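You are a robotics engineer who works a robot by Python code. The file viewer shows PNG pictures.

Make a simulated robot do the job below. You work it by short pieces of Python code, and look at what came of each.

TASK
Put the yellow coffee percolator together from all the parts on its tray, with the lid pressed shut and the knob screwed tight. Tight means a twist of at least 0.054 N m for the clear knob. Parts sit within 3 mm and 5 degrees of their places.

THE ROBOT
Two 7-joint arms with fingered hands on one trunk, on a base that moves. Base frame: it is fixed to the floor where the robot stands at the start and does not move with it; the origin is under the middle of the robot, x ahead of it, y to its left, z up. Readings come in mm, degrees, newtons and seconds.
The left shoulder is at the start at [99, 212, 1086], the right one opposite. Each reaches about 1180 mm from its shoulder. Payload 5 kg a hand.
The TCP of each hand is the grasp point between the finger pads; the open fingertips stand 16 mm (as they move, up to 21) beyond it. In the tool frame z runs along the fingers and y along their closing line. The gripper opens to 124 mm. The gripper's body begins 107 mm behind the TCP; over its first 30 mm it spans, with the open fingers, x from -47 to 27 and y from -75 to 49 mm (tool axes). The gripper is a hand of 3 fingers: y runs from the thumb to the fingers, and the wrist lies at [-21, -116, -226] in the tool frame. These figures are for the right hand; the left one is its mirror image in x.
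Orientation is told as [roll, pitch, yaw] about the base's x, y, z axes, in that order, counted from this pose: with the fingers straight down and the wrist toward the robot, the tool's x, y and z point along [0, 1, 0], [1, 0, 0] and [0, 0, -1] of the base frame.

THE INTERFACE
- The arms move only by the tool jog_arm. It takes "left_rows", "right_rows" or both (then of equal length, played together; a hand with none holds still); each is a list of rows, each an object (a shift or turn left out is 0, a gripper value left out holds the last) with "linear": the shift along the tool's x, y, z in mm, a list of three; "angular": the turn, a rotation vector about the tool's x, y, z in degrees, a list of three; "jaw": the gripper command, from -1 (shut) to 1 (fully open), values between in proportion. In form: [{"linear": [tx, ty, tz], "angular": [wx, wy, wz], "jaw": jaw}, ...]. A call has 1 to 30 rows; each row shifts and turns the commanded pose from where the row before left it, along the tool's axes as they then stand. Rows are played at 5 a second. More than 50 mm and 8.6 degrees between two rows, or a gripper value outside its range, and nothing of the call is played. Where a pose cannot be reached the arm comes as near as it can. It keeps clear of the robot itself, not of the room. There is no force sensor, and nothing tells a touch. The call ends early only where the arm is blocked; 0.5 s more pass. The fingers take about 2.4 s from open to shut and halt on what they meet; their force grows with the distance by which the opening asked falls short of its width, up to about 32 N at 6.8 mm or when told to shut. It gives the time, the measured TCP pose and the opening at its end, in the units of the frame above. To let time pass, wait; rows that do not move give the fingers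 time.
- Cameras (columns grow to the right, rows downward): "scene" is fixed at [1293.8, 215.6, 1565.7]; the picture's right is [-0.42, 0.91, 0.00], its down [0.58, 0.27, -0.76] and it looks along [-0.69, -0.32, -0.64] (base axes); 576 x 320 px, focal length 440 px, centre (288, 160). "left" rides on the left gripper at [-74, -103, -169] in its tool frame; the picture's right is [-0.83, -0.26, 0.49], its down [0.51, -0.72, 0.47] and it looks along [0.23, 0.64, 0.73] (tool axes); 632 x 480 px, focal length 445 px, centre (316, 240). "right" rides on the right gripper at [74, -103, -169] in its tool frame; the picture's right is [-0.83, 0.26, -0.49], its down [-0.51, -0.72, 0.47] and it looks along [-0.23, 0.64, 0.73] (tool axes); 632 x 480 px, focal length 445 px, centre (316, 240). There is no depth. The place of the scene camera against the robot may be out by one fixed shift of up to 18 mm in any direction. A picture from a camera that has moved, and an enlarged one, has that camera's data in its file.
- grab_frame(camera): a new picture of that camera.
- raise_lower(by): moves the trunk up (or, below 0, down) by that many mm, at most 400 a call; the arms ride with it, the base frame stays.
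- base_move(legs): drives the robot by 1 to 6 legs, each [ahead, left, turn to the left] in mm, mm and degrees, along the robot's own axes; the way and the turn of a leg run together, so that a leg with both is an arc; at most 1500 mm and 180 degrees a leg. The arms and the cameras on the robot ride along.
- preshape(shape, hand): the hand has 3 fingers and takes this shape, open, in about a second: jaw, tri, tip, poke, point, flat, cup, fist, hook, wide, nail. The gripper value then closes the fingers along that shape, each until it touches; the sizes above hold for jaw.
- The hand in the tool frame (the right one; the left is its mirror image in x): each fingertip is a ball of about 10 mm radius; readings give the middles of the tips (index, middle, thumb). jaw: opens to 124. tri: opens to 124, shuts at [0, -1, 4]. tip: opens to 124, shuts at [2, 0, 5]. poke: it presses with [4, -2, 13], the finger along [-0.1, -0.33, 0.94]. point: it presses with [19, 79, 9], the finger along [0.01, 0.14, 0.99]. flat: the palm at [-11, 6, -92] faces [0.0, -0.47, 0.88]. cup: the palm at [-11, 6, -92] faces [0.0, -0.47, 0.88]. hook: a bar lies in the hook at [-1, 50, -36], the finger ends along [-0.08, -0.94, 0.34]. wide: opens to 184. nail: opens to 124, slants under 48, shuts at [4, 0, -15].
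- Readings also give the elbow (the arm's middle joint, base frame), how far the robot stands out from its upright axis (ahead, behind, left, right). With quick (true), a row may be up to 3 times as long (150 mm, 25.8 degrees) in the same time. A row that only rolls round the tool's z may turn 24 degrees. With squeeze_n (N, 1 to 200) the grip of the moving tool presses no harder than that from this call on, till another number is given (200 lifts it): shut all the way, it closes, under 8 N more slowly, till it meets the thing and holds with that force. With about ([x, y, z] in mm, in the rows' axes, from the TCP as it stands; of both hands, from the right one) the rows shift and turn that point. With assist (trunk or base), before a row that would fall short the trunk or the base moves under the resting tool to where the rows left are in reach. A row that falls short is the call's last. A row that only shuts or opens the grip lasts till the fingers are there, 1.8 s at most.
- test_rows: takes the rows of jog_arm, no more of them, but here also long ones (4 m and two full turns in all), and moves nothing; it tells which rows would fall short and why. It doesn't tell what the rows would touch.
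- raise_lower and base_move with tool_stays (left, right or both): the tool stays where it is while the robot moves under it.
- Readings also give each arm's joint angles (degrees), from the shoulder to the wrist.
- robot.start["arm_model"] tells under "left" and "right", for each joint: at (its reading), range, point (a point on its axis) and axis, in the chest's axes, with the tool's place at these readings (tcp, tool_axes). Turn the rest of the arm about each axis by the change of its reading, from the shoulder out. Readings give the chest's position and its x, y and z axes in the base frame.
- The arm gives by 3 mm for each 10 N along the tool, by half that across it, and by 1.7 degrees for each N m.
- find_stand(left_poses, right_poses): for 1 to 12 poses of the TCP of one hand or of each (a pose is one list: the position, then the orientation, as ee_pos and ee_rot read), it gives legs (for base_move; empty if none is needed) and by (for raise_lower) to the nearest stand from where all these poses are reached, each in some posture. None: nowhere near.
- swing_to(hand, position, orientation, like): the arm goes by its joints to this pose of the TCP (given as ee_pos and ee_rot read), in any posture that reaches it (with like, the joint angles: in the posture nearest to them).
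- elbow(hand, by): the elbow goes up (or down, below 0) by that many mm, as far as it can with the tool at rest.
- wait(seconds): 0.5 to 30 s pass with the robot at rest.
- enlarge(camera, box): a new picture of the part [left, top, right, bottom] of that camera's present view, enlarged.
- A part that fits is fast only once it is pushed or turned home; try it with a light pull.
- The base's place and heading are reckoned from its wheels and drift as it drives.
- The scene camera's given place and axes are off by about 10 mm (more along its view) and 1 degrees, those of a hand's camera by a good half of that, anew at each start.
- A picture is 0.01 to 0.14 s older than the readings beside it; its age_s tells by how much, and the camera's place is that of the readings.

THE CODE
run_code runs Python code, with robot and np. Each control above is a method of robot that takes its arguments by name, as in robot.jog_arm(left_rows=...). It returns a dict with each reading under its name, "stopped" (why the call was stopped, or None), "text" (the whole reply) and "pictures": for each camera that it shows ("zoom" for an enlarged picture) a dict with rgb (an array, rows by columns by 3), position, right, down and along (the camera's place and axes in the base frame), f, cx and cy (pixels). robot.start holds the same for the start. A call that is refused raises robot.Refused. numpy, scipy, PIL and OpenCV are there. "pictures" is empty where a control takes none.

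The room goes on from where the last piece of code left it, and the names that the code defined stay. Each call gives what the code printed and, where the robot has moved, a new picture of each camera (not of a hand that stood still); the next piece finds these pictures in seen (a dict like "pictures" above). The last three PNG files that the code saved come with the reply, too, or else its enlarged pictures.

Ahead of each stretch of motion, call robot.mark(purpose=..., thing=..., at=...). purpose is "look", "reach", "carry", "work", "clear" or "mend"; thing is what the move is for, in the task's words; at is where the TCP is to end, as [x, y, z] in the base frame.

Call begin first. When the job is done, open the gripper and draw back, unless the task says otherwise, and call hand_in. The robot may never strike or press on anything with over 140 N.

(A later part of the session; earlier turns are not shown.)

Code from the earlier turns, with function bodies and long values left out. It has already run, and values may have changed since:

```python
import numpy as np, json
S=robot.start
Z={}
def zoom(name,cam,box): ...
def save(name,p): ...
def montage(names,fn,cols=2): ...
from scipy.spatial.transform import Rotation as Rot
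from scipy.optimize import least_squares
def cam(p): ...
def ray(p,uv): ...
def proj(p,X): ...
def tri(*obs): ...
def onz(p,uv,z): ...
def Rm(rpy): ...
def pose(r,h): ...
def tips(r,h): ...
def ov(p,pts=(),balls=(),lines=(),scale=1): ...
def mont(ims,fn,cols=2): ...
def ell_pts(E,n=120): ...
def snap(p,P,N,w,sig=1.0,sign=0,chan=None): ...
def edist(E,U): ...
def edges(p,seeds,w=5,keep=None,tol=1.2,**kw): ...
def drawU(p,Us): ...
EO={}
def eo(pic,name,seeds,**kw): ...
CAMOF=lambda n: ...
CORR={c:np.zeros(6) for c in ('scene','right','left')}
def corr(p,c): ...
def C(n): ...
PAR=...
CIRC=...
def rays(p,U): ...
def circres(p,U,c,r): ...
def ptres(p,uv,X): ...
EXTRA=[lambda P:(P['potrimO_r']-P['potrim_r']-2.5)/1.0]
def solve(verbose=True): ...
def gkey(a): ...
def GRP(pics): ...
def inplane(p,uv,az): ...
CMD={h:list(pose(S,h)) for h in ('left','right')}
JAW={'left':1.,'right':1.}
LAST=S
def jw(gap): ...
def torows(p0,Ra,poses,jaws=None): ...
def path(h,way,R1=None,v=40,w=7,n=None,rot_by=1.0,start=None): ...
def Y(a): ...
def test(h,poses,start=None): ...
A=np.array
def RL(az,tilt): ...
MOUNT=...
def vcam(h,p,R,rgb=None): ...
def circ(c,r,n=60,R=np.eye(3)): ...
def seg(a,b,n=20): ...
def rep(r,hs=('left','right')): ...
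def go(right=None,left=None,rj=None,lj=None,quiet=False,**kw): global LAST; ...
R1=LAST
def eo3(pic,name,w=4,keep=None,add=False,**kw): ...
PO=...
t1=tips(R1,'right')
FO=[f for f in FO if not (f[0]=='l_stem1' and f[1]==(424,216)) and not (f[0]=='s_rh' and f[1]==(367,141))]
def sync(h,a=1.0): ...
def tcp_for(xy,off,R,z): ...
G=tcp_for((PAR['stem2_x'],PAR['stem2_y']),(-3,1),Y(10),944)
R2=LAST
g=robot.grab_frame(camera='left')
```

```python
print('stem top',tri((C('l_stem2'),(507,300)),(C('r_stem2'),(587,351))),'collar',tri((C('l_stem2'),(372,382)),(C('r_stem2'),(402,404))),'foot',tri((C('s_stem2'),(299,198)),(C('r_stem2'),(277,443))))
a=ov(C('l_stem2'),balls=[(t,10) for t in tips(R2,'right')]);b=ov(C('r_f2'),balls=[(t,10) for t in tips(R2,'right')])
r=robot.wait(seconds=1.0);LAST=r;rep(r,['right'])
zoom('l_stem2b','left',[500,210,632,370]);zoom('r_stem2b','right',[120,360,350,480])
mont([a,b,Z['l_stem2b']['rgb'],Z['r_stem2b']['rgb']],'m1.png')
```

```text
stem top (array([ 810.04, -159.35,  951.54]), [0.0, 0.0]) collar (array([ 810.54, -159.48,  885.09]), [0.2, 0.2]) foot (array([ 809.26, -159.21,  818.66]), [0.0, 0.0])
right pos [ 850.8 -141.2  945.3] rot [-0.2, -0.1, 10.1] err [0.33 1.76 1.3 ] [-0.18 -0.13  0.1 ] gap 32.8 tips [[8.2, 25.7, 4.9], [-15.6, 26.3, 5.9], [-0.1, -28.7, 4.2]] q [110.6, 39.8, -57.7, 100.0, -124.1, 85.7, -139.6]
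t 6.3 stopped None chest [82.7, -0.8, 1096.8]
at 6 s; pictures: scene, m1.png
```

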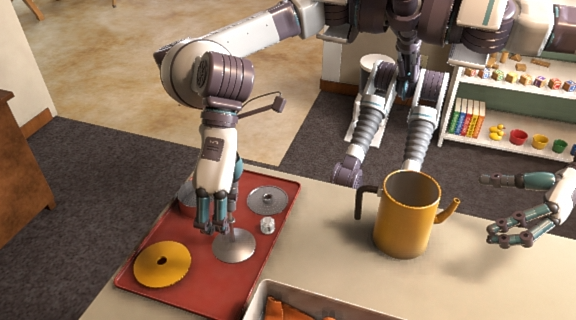

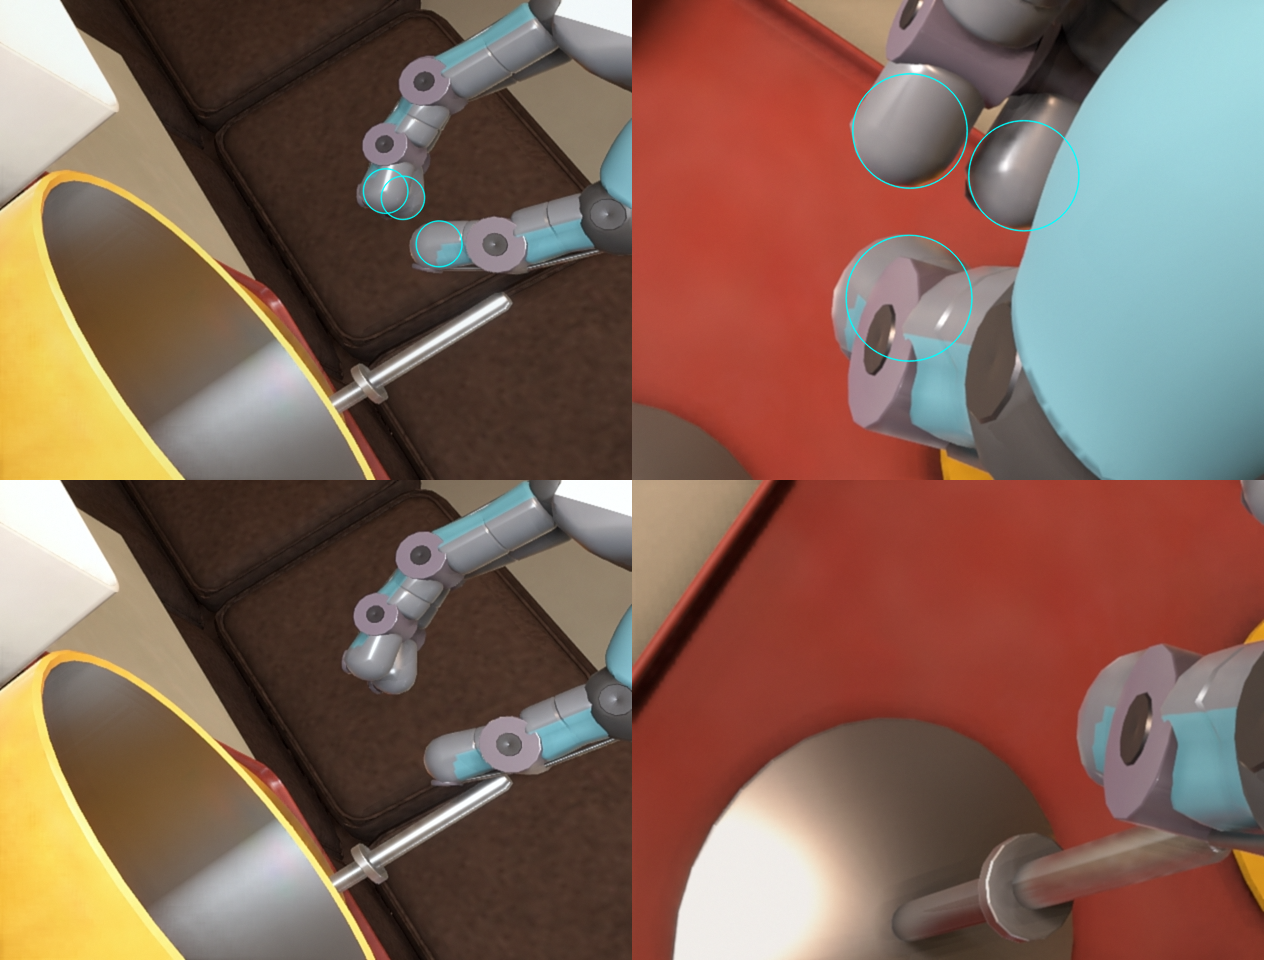

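```python
sync('right',0.7)
st=A([810.0,-159.3])
G=tcp_for(st,(-3,0),Y(10),990)
p0=CMD['right'][0]
robot.mark(purpose='mend',thing='pump stem',at=G.tolist())
r=go(right=path('right',[p0+[4,1,25],p0+[0,0,55],(p0+G)/2*[1,1,0]+[0,0,1012],G+[3,1,12],G],Y(10),v=22))
zoom('l_stem3','left',[500,190,632,370]);zoom('r_stem3','right',[120,300,350,480])
mont([ov(C(k),pts=[A([*st,951.5]),A([*st,885.3])]) for k in ('l_stem3','r_stem3')],'m1.png')
```

```text
right pos [ 809.5 -156.1  990.7] rot [-0.2, -0.2, 10.0] err [0.02 0.25 0.7 ] [-0.16 -0.23 -0.  ] gap 32.9 tips [[8.2, 25.7, 4.9], [-15.6, 26.3, 5.9], [-0.1, -28.7, 4.2]] q [112.2, 42.9, -54.9, 105.7, -120.7, 90.5, -138.1]
t 8.1 stopped None chest [82.6, -0.8, 1097.2]
at 8 s; pictures: scene, right, m1.png
```

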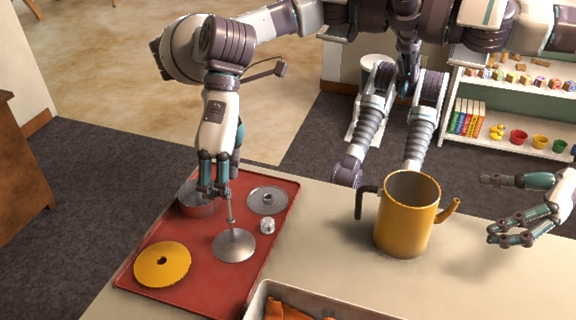

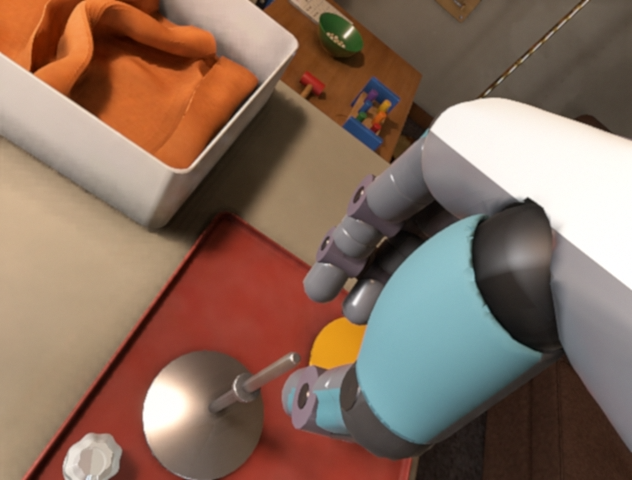

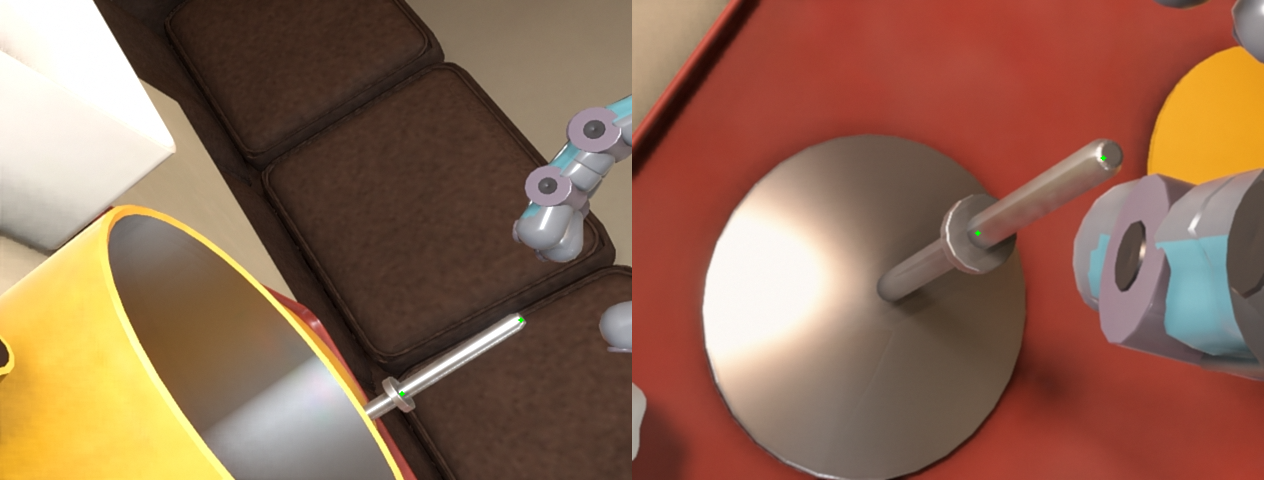

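```python
R3=LAST;Z['r_3']=seen['right'];zoom('r_knob3','right',[50,420,135,480])
PAR.update(stem3_x=810,stem3_y=-159.3);CIRC['stembase3']=('stem3','stembase_z','stembase_r')
eo3('r_stem3','stembase3',w=6);eo3('s_stem2','stembase3',w=4)
PO+=[('l_stem2',(507,300),'stem3','stemtop_z'),('r_stem2',(587,351),'stem3','stemtop_z'),('r_stem3',(481,155),'stem3','stemtop_z'),('l_stem2',(372,382),'stem3','collar_z')]
solve(False)
sync('right',0.5)
G=tcp_for((PAR['stem3_x'],PAR['stem3_y']),(-3,0.5),Y(10),944)
robot.mark(purpose='reach',thing='pump stem',at=G.tolist())
r=go(right=path('right',[G],Y(10),v=16))
zoom('l_stem4','left',[510,230,632,350]);zoom('r_stem4','right',[240,250,400,420])
mont([Z[k]['rgb'] for k in ('l_stem4','r_stem4','r_knob3')],'m1.png',cols=3)
```

```text
r_stem3 stembase3 106 [232.6 308.2] [320.7 348.3]
s_stem2 stembase3 115 [301.6 215.2] [122.  157.1]
scene [-12.6   12.13   1.28   0.14   0.18  -0.44] +- [2.18 1.69 1.44 0.11 0.13 0.08]
right [-0.6  -1.13 -0.67  0.22  0.11  0.03] +- [0.74 0.79 1.   0.12 0.11 0.11]
left [ 0.39  5.39  3.54  0.21 -0.42 -0.13] +- [0.9  1.09 1.55 0.14 0.11 0.11]
stem_x 909.2±0.8; stem_y -132.0±0.7; lid_x 916.9±0.8; lid_y -264.0±0.8; bas_x 736.4±0.8; bas_y -292.6±0.7; knob_x 740.9±0.9; knob_y -111.6±0.7; spr_x 660.1±0.8; spr_y -153.2±0.6; pot_x 641.1±0.9; pot_y 161.0±0.6; stembase_z 806.1±0.9; stembase_r 47.0±0.1; lid_z 813.1±1.0; lid_r 57.6±0.1; lidhole_z 822.2±0.9; lidhole_r 10.8±0.1; basrim_z 845.4±0.9; basrim_r 47.5±0.1; spr_z 807.1±0.9; spr_r 48.8±0.2; potrim_z 954.8±0.7; potrimO_r 54.8±0.6; stemtop_z 952.1±0.7; collar_z 886.1±0.8; stemfoot_z 819.0±1.1; tube_z 861.6±0.9; knobtop_z 836.7±1.1; hub_z 818.5±1.2; stem2_x 852.3±0.8; stem2_y -145.7±0.6; potrimI_r 52.1±0.2; stem3_x 810.0±0.8; stem3_y -158.5±0.6
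cost 45.78175466885112
right pos [ 810.5 -154.3  943.6] rot [0.4, 0.0, 10.0] err [ 1.56  1.3  -0.4 ] [0.39 0.07 0.  ] gap 32.9 tips [[8.2, 25.7, 4.9], [-15.6, 26.3, 5.9], [-0.1, -28.7, 4.2]] q [108.6, 43.8, -56.1, 106.9, -122.9, 87.2, -137.1]
t 9.4 stopped None chest [82.7, -0.9, 1097.2]
at 9 s; pictures: scene, right, m1.png
```

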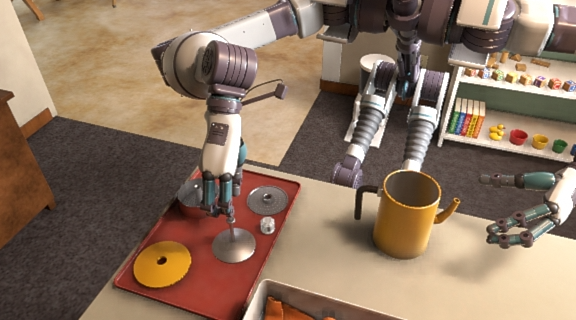

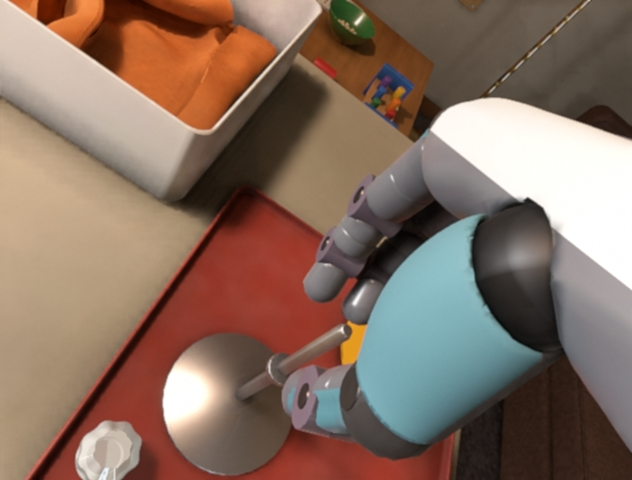

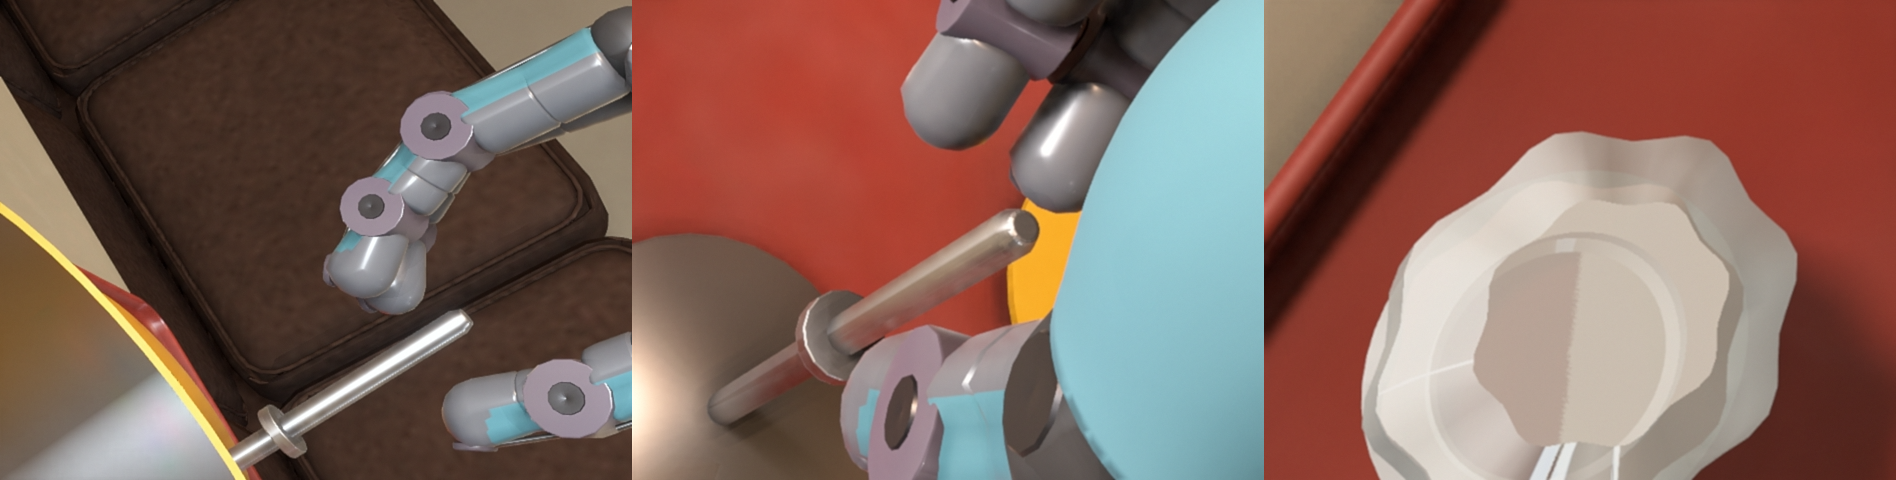

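```python
R4=LAST;Z['r_4']=seen['right'];zoom('r_knob4','right',[60,410,155,480]);zoom('r_base4','right',[150,320,340,480])
def hold(h,n): return [tuple(CMD[h])]*n
robot.mark(purpose='reach',thing='pump stem',at=CMD['right'][0].tolist())
r=go(right=hold('right',3),rj=[-1],squeeze_n=12)
zoom('l_stem5','left',[510,230,632,350]);zoom('r_stem5','right',[150,250,400,480])
mont([Z[k]['rgb'] for k in ('l_stem5','r_stem5')],'m1.png',cols=2)
```

```text
right pos [ 810.5 -154.3  943.7] rot [0.4, 0.0, 10.0] err [ 1.56  1.3  -0.3 ] [0.39 0.07 0.  ] gap 0.0 tips [[7.4, 7.0, 4.5], [-15.8, 3.4, 3.5], [0.4, -3.2, 0.5]] q [108.6, 43.8, -56.1, 106.9, -122.9, 87.1, -137.1]
t 11.7 stopped None chest [82.6, -0.8, 1097.3]
at 12 s; pictures: scene, right, m1.png
```

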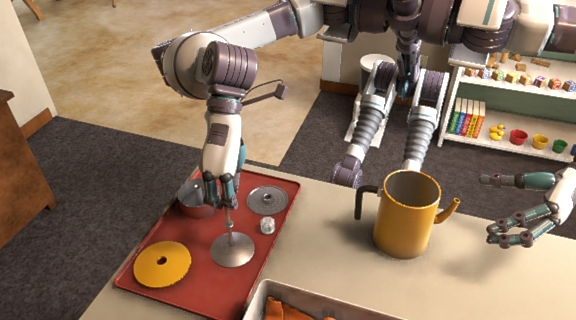

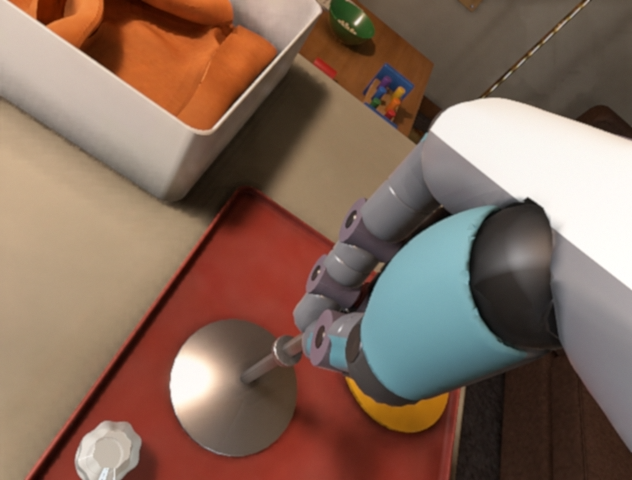

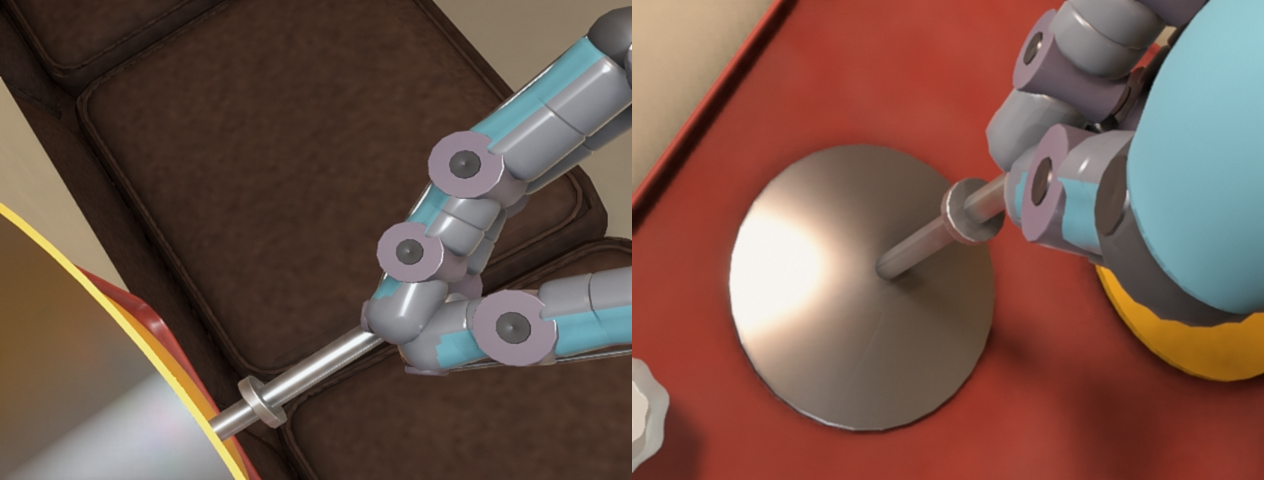

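```python
R5=LAST
zoom('s_stem5','scene',[190,195,270,270])
V,E=edges(Z['r_stem5'],[(97,285),(125,195),(225,144),(320,180),(364,280),(335,375),(235,430),(135,385)],w=5)
def fitdisc(obs,c0,r,tilt=True,fixr=True):
    def f(x):
        R=Rot.from_rotvec(np.radians([x[3],x[4],0]) if tilt else [0,0,0]).as_matrix();out=[]
        for p,U in obs:
            q=dict(p);o,M=cam(p);q['position']=R.T@(o-x[:3]);q['right'],q['down'],q['along']=M@R
            out.append(circres(q,U,np.zeros(3),r if fixr else x[5]))
        return np.r_[np.concatenate(out),x[3:5]*1e-3,(x[5]-r)*1e-3]
    s=least_squares(f,np.r_[c0,0,0,r],loss='soft_l1',f_scale=.3);return s.x,float(np.sqrt((s.fun**2).mean()))
x,e=fitdisc([(C('r_stem5'),V)],[820,-157,806],47);print(x,e)
p,R=pose(R5,'right')
for nm,o in (('collar',((C('l_stem5'),(266,400)),(C('r_stem5'),(345,209)))),):
    X,e=tri(*o);print(nm,X,e,R.T@(X-p))
print(R.T@(x[:3]-p))
mont([ov(C(k),balls=[(t,10) for t in tips(R5,'right')]) for k in ('s_stem5','r_stem5','l_stem5')],'m1.png',cols=3)
```

```text
[ 821.41 -155.43  806.61    0.26    0.15   47.  ] 0.1036284813765995
collar [ 821.85 -156.14  885.85] [0.2, 0.2] [-4.19 10.86 57.82]
[ -3.96  10.55 137.06]
at 12 s; pictures: m1.png
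```

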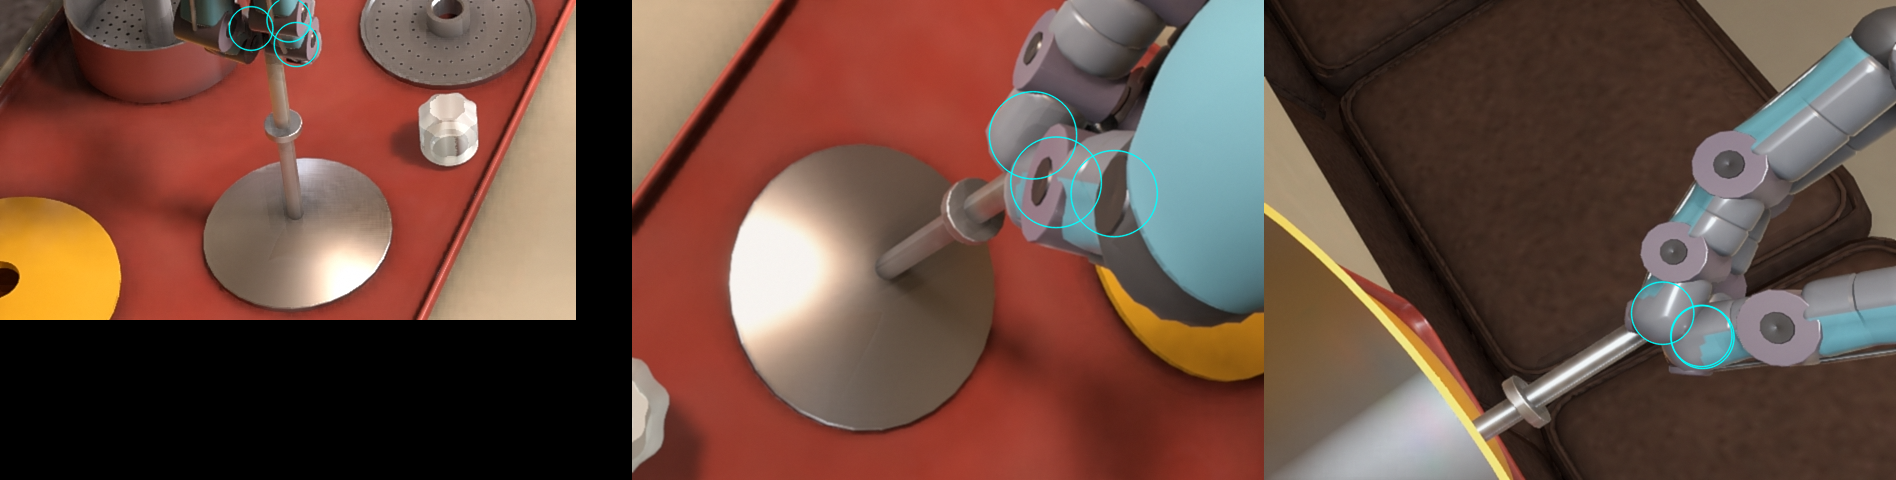

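```python
G=CMD['right'][0]+[0,0,14]
robot.mark(purpose='mend',thing='pump stem',at=G.tolist())
r=go(right=path('right',[G],v=6))
zoom('l_stem6','left',[510,230,632,350]);zoom('r_stem6','right',[150,250,400,480])
mont([Z[k]['rgb'] for k in ('l_stem6','r_stem6')],'m1.png',cols=2)
```

```text
right pos [ 808.8 -155.1  957.1] rot [0.4, 0.0, 10.0] err [-0.14  0.5  -0.9 ] [0.39 0.07 0.  ] gap 0.0 tips [[8.8, 8.9, 5.5], [-15.5, 3.6, 4.9], [-0.9, -1.8, 3.1]] q [109.7, 43.7, -55.7, 106.6, -122.1, 88.1, -137.3]
t 13.0 stopped None chest [82.6, -0.8, 1097.3]
at 13 s; pictures: scene, right, m1.png
```

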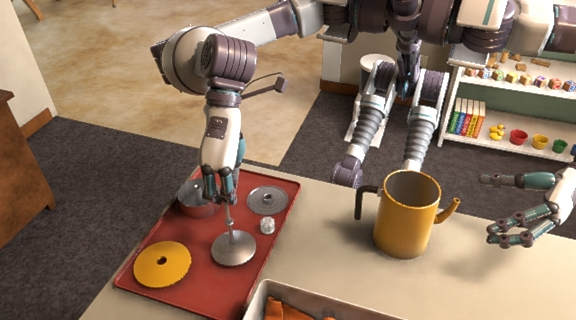

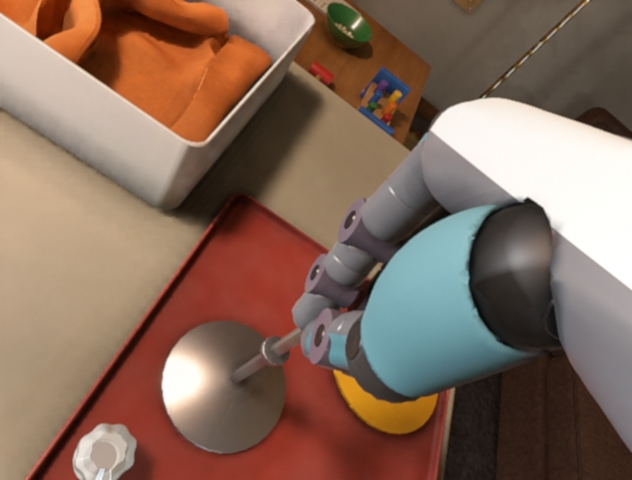

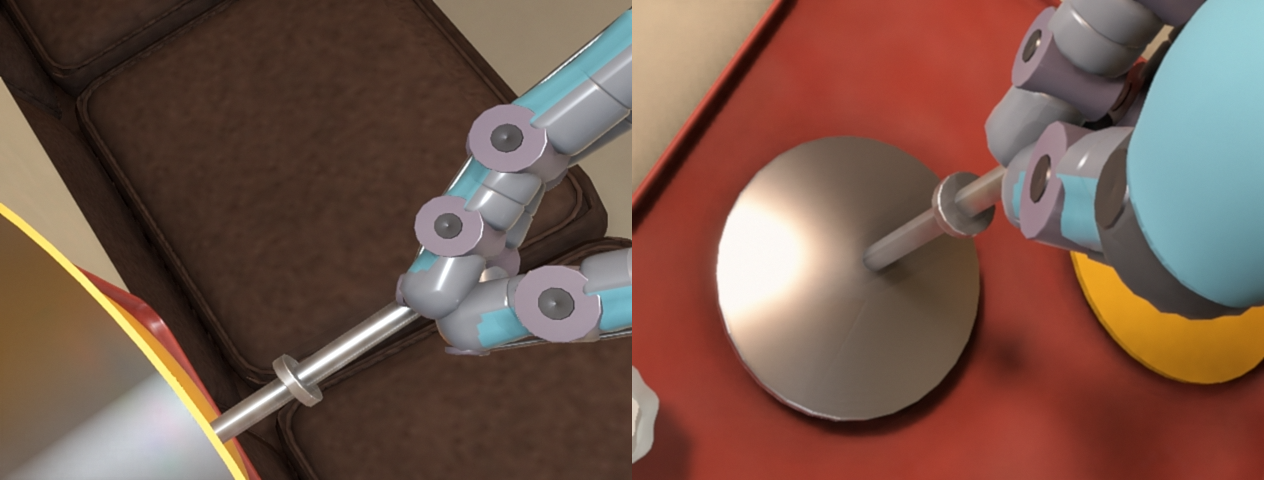

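```python
R6=LAST
V,E=edges(Z['r_stem6'],[(85,275),(112,187),(213,136),(305,172),(348,270),(322,363),(222,419),(122,375)],w=5)
x,e=fitdisc([(C('r_stem6'),V)],[820,-157,818],47);print(x,e)
p,R=pose(R6,'right')
X,e=tri((C('l_stem6'),(302,378)),(C('r_stem6'),(337,202)));print('collar',X,e,R.T@(X-p))
print('base',R.T@(x[:3]-p), 'axis',(X-x[:3])/np.linalg.norm(X-x[:3]))
mont([drawU(Z['r_stem6'],[V])],'m1.png',cols=1)
```

```text
[ 820.64 -149.75  818.73    2.21    0.68   47.  ] 0.09951603831073386
collar [ 819.87 -152.68  900.99] [0.6, 0.6] [ 0.07 11.32 56.11]
base [  2.25  12.59 138.39] axis [-0.01 -0.04  1.  ]
at 13 s; pictures: m1.png
```

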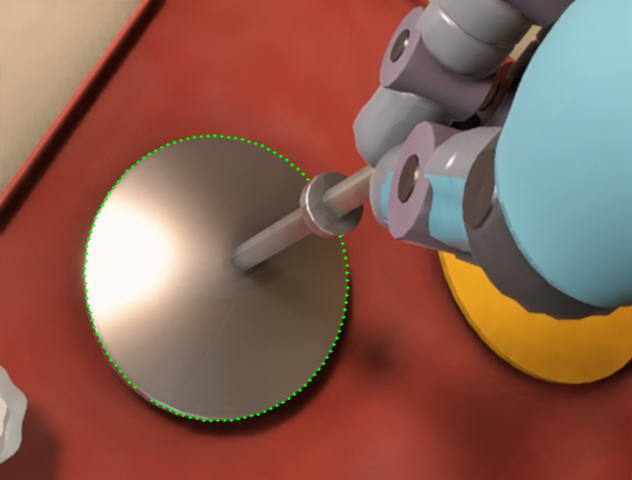

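```python
pc=A([PAR['pot_x'],PAR['pot_y'],0])
G=tcp_for(pc,(2.25,12.6),Y(10),1116)
p0=CMD['right'][0]
P=path('right',[p0+[-3,5,55],p0+[-35,65,135],[700,10,1132],G+[10,-25,12],G],Y(10),v=28)
robot.mark(purpose='carry',thing='pump stem',at=G.tolist())
r=go(right=P)
R7=LAST;Z['r_7']=seen['right'];Z['s_7']=seen['scene']
zoom('l_7','left',[420,200,632,440]);zoom('r_7','right',[110,270,360,480]);zoom('s_7z','scene',[360,100,480,220])
mont([Z[k]['rgb'] for k in ('l_7','r_7','s_7z')],'m1.png',cols=3)
```

```text
right pos [ 630.9  156.3 1116.8] rot [0.1, -0.1, 9.9] err [ 1.82 -0.27  0.8 ] [ 0.12 -0.08 -0.1 ] gap 0.0 tips [[7.9, 7.3, 4.4], [-14.9, 4.3, 4.2], [0.3, -1.2, 1.8]] q [141.9, 16.1, -73.6, 109.3, -106.0, 99.8, -99.7]
t 17.9 stopped None chest [82.8, 0.6, 1098.5]
at 18 s; pictures: scene, right, m1.png
```

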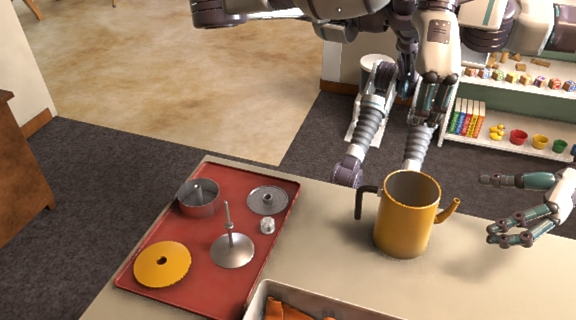

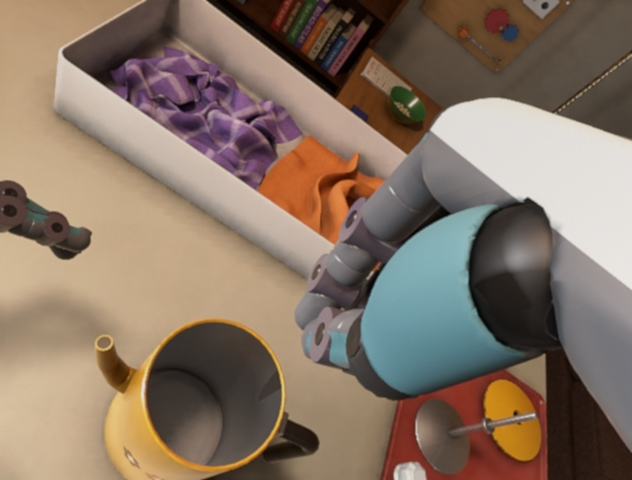

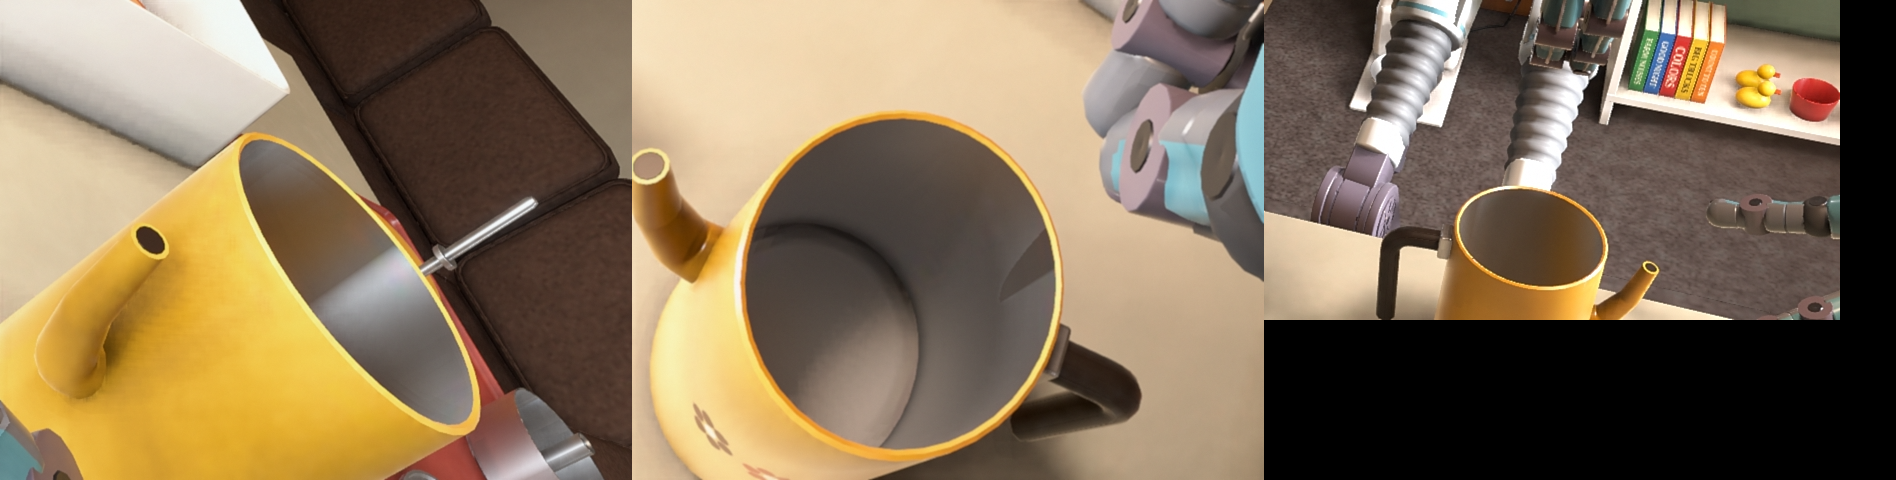

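```python
zoom('r_stem7','right',[405,375,550,480]);zoom('s_stem7','scene',[190,195,270,270]);zoom('r_pot7','right',[125,305,305,480]);zoom('l_stem7','left',[505,265,605,345])
eo3('r_pot7','potrimI',w=5,chan=(1,.5,-1.5),sign=1)
PAR.update(stem4_x=821,stem4_y=-156);CIRC['stembase4']=('stem4','stembase_z','stembase_r')
eo3('s_stem7','stembase4',w=12)
mont([drawU(Z[k],[v for (a,b),v in EO.items() if a==k]) for k in ('r_stem7','s_stem7','r_pot7','l_stem7')],'m1.png')
robot.mark(purpose='mend',thing='pump stem',at=CMD['right'][0].tolist())
r=robot.preshape(shape='tip',hand='right');LAST=r;JAW['right']=1.;rep(r,['right'])
```

```text
r_pot7 potrimI 120 [313.6 245.1] [372.3 397.2]
s_stem7 stembase4 117 [297.3 237.3] [149.4 190.7]
right pos [ 630.8  156.  1117. ] rot [0.2, -0.1, 9.9] err [ 1.72 -0.57  1.  ] [ 0.21 -0.06 -0.1 ] gap 111.1 tips [[-0.3, 67.3, 4.0], [-13.0, -5.0, -54.5], [-0.7, -65.3, 3.4]] q [141.8, 16.1, -73.6, 109.3, -105.9, 99.8, -99.7]
t 18.8 stopped None chest [82.6, 0.5, 1098.5]
at 19 s; pictures: scene, right, m1.png
```

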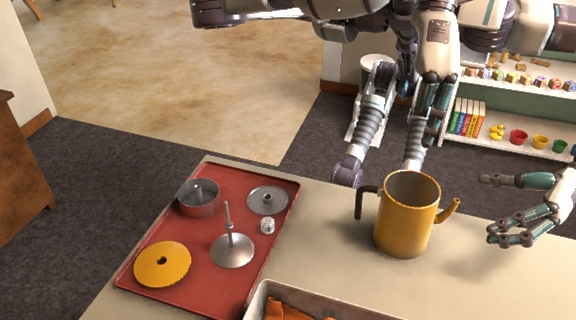

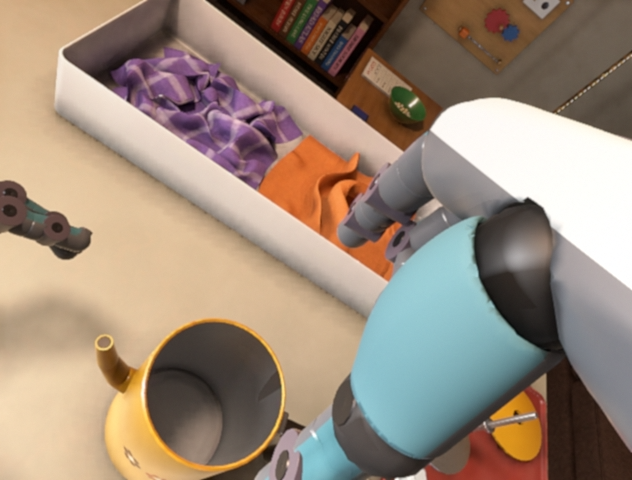

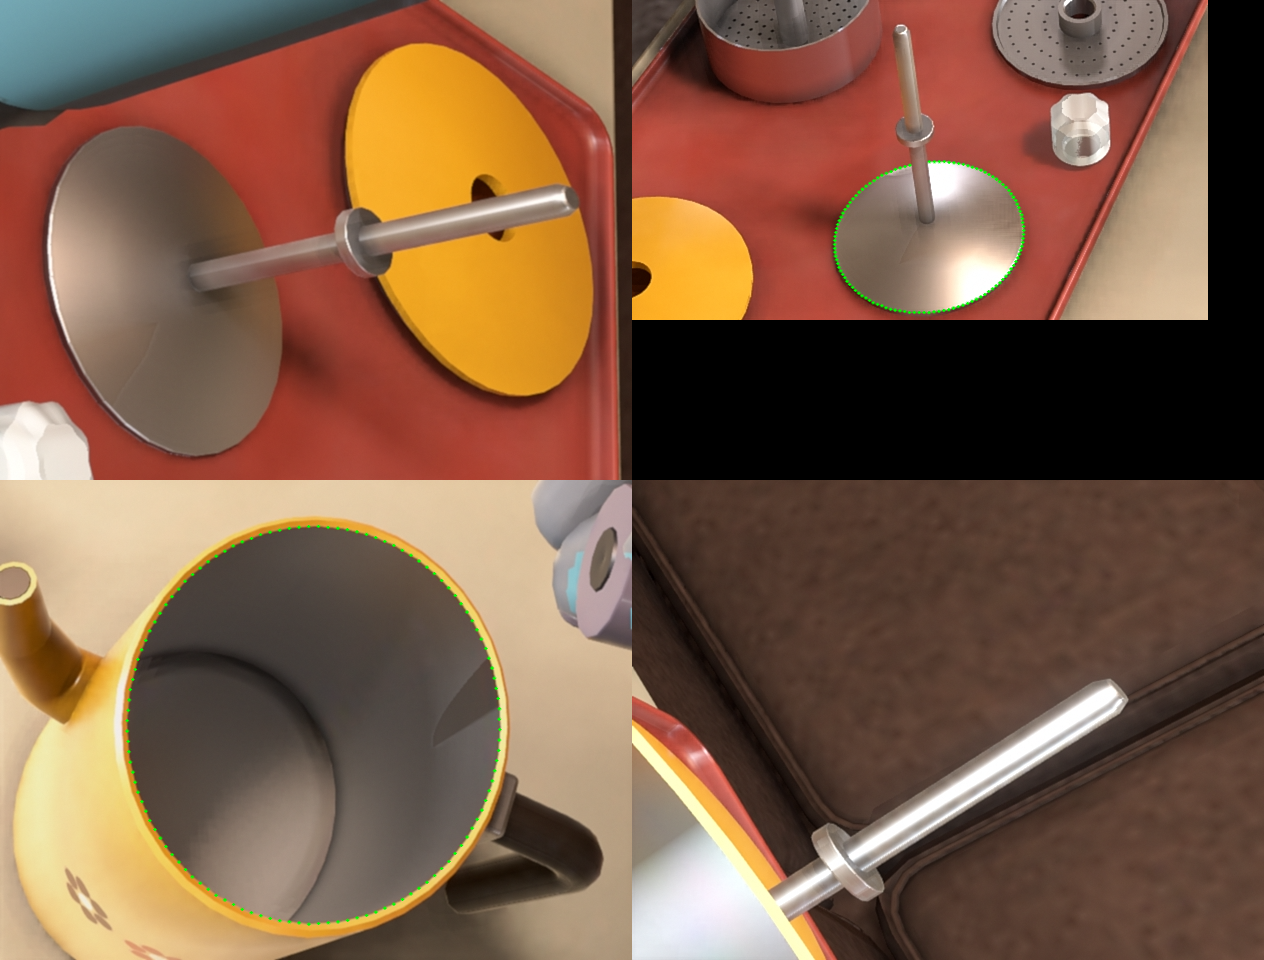

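```python
eo3('r_stem7','stembase4',w=8)
PO+=[('l_stem7',(488,211),'stem4','stemtop_z'),('r_stem7',(571,198),'stem4','stemtop_z'),('s_stem7',(269,29),'stem4','stemtop_z'),('l_stem7',(222,379),'stem4','collar_z')]
solve(False)
sync('right',0.6)
G=tcp_for((PAR['stem4_x'],PAR['stem4_y']),(1,0),Y(10),992)
robot.mark(purpose='mend',thing='pump stem',at=G.tolist())
r=go(right=path('right',[[730,0,1090],G+[-8,14,32],G],Y(10),v=38),rj=[jw(32)])
zoom('l_stem8','left',[500,190,632,370]);zoom('r_stem8','right',[120,280,380,480])
stp=[A([PAR['stem4_x'],PAR['stem4_y'],z]) for z in (PAR['stemtop_z'],PAR['collar_z'])]
mont([ov(C(k),pts=stp,balls=[(t,10) for t in tips(LAST,'right')]) for k in ('l_stem8','r_stem8')],'m1.png')
```

```text
r_stem7 stembase4 117 [164.9 291. ] [218.2 340.4]
scene [-12.24  12.1    0.79   0.15   0.21  -0.41] +- [1.84 1.56 1.21 0.1  0.11 0.07]
right [-0.47 -1.1  -0.62  0.15  0.11  0.08] +- [0.61 0.66 0.84 0.09 0.08 0.08]
left [ 0.38  5.92  3.39  0.17 -0.4  -0.11] +- [0.79 0.82 1.34 0.11 0.1  0.11]
stem_x 909.5±0.8; stem_y -131.8±0.6; lid_x 917.3±0.8; lid_y -263.9±0.7; bas_x 736.7±0.7; bas_y -292.6±0.6; knob_x 741.0±0.9; knob_y -111.6±0.7; spr_x 660.3±0.7; spr_y -153.3±0.5; pot_x 640.8±0.7; pot_y 161.0±0.5; stembase_z 806.0±0.8; stembase_r 47.0±0.1; lid_z 813.1±0.9; lid_r 57.7±0.1; lidhole_z 822.2±0.8; lidhole_r 10.8±0.1; basrim_z 845.3±0.8; basrim_r 47.5±0.1; spr_z 807.0±0.8; spr_r 48.9±0.1; potrim_z 954.7±0.6; potrimO_r 54.9±0.5; stemtop_z 952.3±0.7; collar_z 886.0±0.7; stemfoot_z 819.0±1.0; tube_z 861.6±0.9; knobtop_z 836.6±1.0; hub_z 818.4±1.2; stem2_x 852.5±0.7; stem2_y -145.6±0.6; potrimI_r 52.1±0.1; stem3_x 810.2±0.7; stem3_y -158.4±0.6; stem4_x 823.4±0.7; stem4_y -154.6±0.6
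cost 49.64720289964892
right pos [ 823.5 -155.4  991.6] rot [0.2, -0.1, 9.9] err [-0.07  0.19 -0.4 ] [ 0.21 -0.06 -0.1 ] gap 32.3 tips [[2.0, 25.7, 4.7], [-13.6, -3.3, -56.2], [0.5, -27.5, 3.9]] q [126.9, 46.6, -75.3, 103.2, -112.5, 78.8, -133.6]
t 22.4 stopped None chest [82.5, 0.5, 1099.0]
at 22 s; pictures: scene, right, m1.png
```

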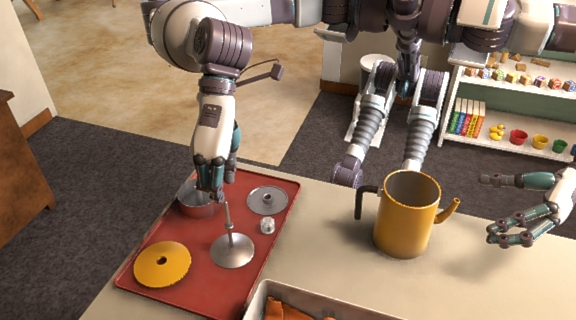

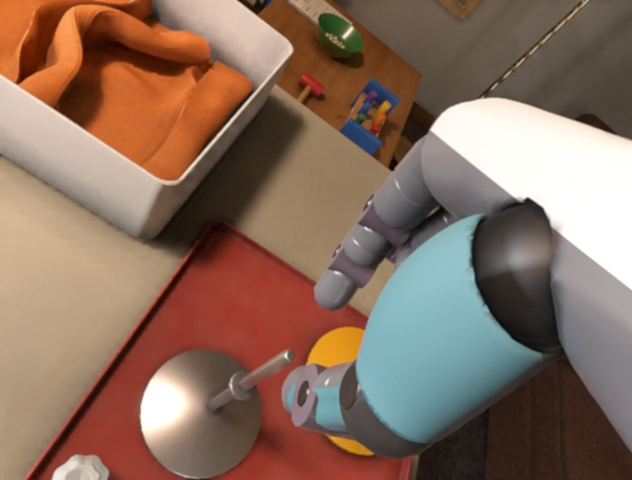

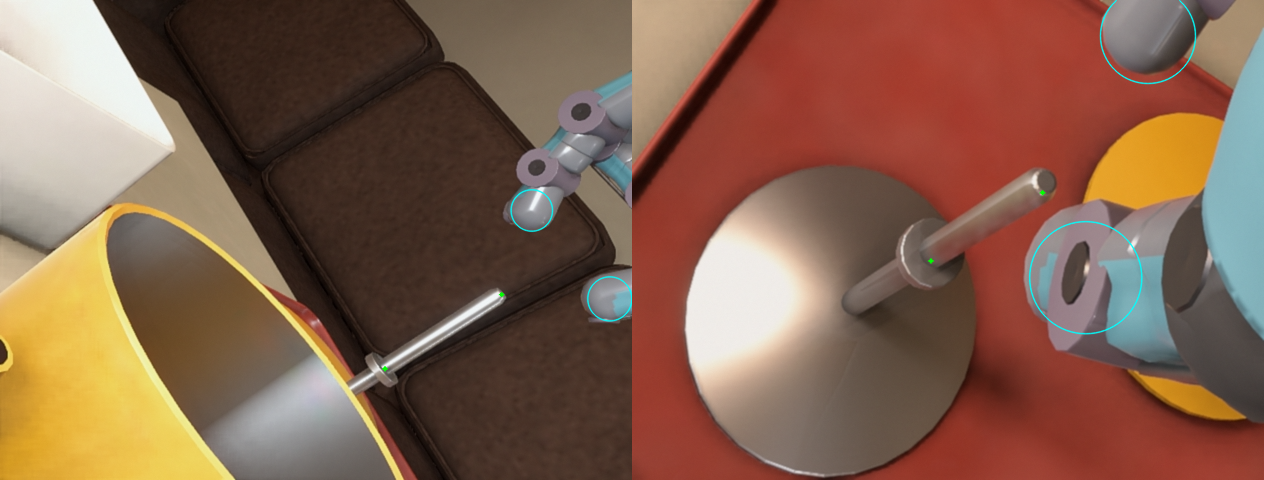

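```python
R8=LAST;Z['r_8']=seen['right']
Ms=[]
for rr,k in ((S,'r_0'),(R1,'r_1'),(R2,'r_2'),(R3,'r_3'),(R4,'r_4'),(R5,'r_stem5'),(R6,'r_stem6'),(R7,'r_7'),(R8,'r_8')):
    p,R=pose(rr,'right');o,M=cam(Z[k]);Ms.append((R.T@(o-p),M@R));print(k,Ms[-1][0],np.degrees(Rot.from_matrix(Ms[-1][1]@MOUNT['right'][1].T).as_rotvec()))
Mm=Rot.from_matrix([m[1] for m in Ms]).mean().as_matrix();MOUNT['right']=(np.mean([m[0] for m in Ms],0),Mm);print(MOUNT['right'])
def T(n):
    o,M=MOUNT['right'];q=dict(Z[n]);q['position']=o;q['right'],q['down'],q['along']=M;return corr(q,CORR['right'])
V,E=edges(Z['r_stem8'],[(54,322),(85,222),(200,166),(300,205),(344,320),(305,425),(195,476),(90,425)],w=5);EO[('r_stem8','stembase4')]=V
x,e=fitdisc([(T('r_stem8'),V)],[0,0,186],47);print('base in tool',x,e)
print('top in tool',onz(T('r_stem8'),(414,180),x[2]-146.3))
```

```text
r_0 [  73.3 -102.4 -168.4] [-0.03 -0.08  0.01]
r_1 [  75.99 -100.73 -168.82] [-0.09 -0.   -0.03]
r_2 [  74.58 -102.92 -168.64] [-0.19 -0.01 -0.15]
r_3 [  72.32 -101.91 -168.51] [-0.17  0.11 -0.03]
r_4 [  73.75 -102.96 -167.79] [-0.08 -0.01  0.02]
r_stem5 [  73.66 -102.98 -167.79] [-0.08 -0.02  0.01]
r_stem6 [  74.69 -102.49 -168.48] [-0.11 -0.03 -0.05]
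r_7 [  75.36 -102.94 -168.85] [ 0.03 -0.02 -0.08]
r_8 [  74.45 -100.1  -168.22] [-0.01 -0.01  0.03]
(array([  74.23, -102.16, -168.39]), array([[-0.83,  0.26, -0.49],
       [-0.51, -0.72,  0.47],
       [-0.23,  0.64,  0.73]]))
base in tool [  0.69   0.09 184.64   0.31  -0.03  47.  ] 0.10091649908690994
top in tool [ 1.12  0.81 38.34]
at 22 s; pictures: none, as the robot has not moved
```

```python
MOUNT['right']=(A([74.1,-102.6,-168.6]),MOUNT['right'][1])
G=CMD['right'][0]+[0,0,-49]
robot.mark(purpose='reach',thing='pump stem',at=G.tolist())
P=path('right',[G],v=17);n=len(P)
r=go(right=P+[P[-1]]*4,rj=[None]*(n+1)+[-1],squeeze_n=14)
zoom('l_stem9','left',[500,220,632,350]);zoom('r_stem9','right',[140,250,400,480])
mont([ov(C('l_stem9'),balls=[(t,10) for t in tips(LAST,'right')]),Z['r_stem9']['rgb']],'m1.png')
```

```text
right pos [ 823.3 -155.3  943.9] rot [0.2, -0.1, 9.9] err [-0.27  0.29  0.9 ] [ 0.21 -0.06 -0.1 ] gap 3.6 tips [[2.7, 12.4, 5.4], [-13.4, -4.6, -67.4], [-1.0, -9.9, 3.0]] q [123.3, 47.5, -76.5, 104.7, -116.0, 75.9, -132.1]
t 26.1 stopped None chest [82.5, 0.5, 1099.0]
at 26 s; pictures: scene, right, m1.png
```

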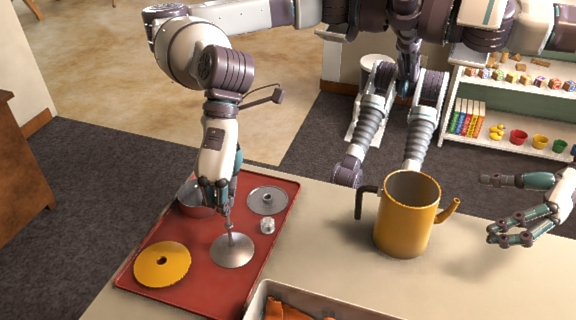

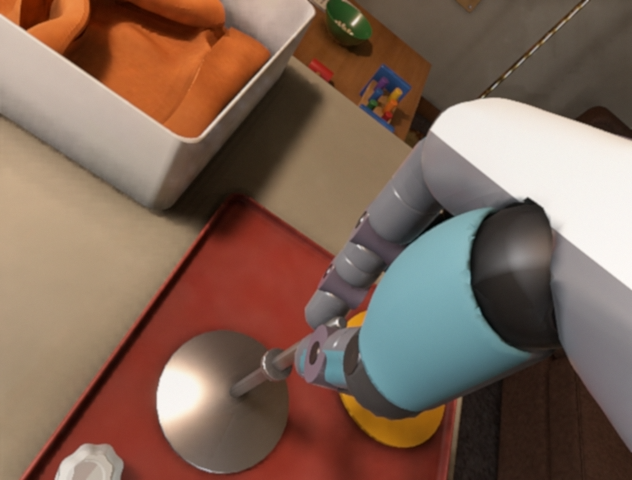

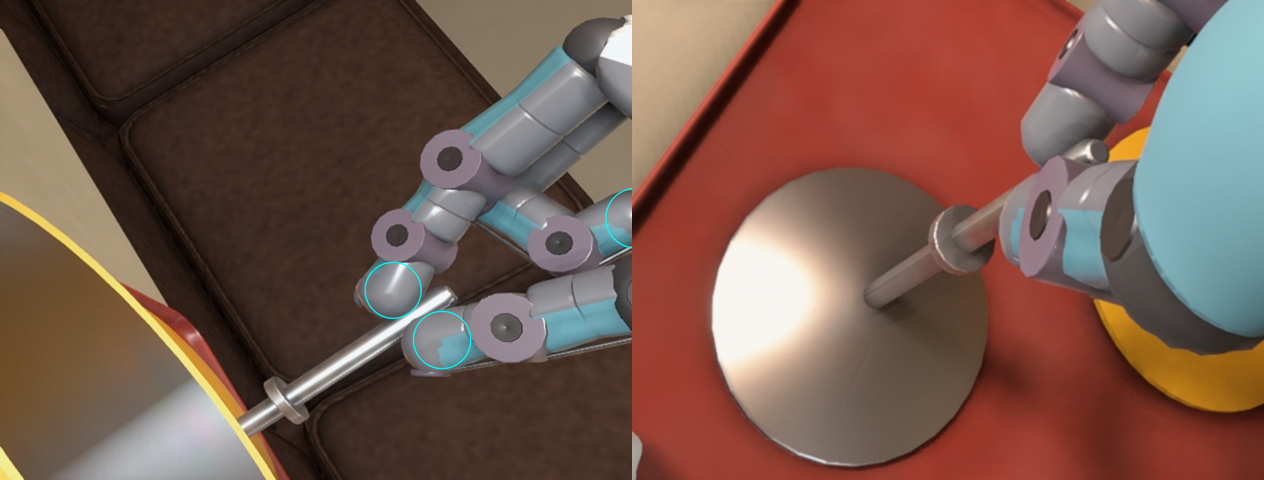

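```python
G=CMD['right'][0]+[0,0,25]
robot.mark(purpose='carry',thing='pump stem',at=G.tolist())
r=go(right=path('right',[G],v=9))
zoom('l_stem10','left',[500,200,632,350]);zoom('r_stem10','right',[140,250,400,480])
def stem_in_tool(n,c0=(1,1,138),w=14):
    V,E=edges(Z[n],proj(T(n),circ(c0,47,24)),w=w);x,e=fitdisc([(T(n),V)],c0,47);print(n,'base in tool',x,round(e,2),len(V));return x,V
x9,_=stem_in_tool('r_stem9');x,V=stem_in_tool('r_stem10')
mont([Z['l_stem10']['rgb'],drawU(Z['r_stem10'],[V])],'m1.png')
```

```text
right pos [ 823.  -155.7  967.8] rot [0.2, 0.0, 9.9] err [-0.57 -0.11 -0.2 ] [ 0.2   0.03 -0.1 ] gap 3.6 tips [[2.7, 12.4, 5.4], [-12.4, -3.4, -69.7], [-1.0, -9.9, 3.0]] q [124.9, 47.1, -75.5, 104.1, -114.3, 77.6, -132.9]
t 27.5 stopped None chest [82.6, 0.4, 1099.0]
r_stem9 base in tool [  0.15  -0.72 134.81   0.94   0.1   47.  ] 0.1 112
r_stem10 base in tool [ -0.67  -4.04 134.58   2.6   -0.39  47.  ] 0.11 104
at 28 s; pictures: scene, right, m1.png
```

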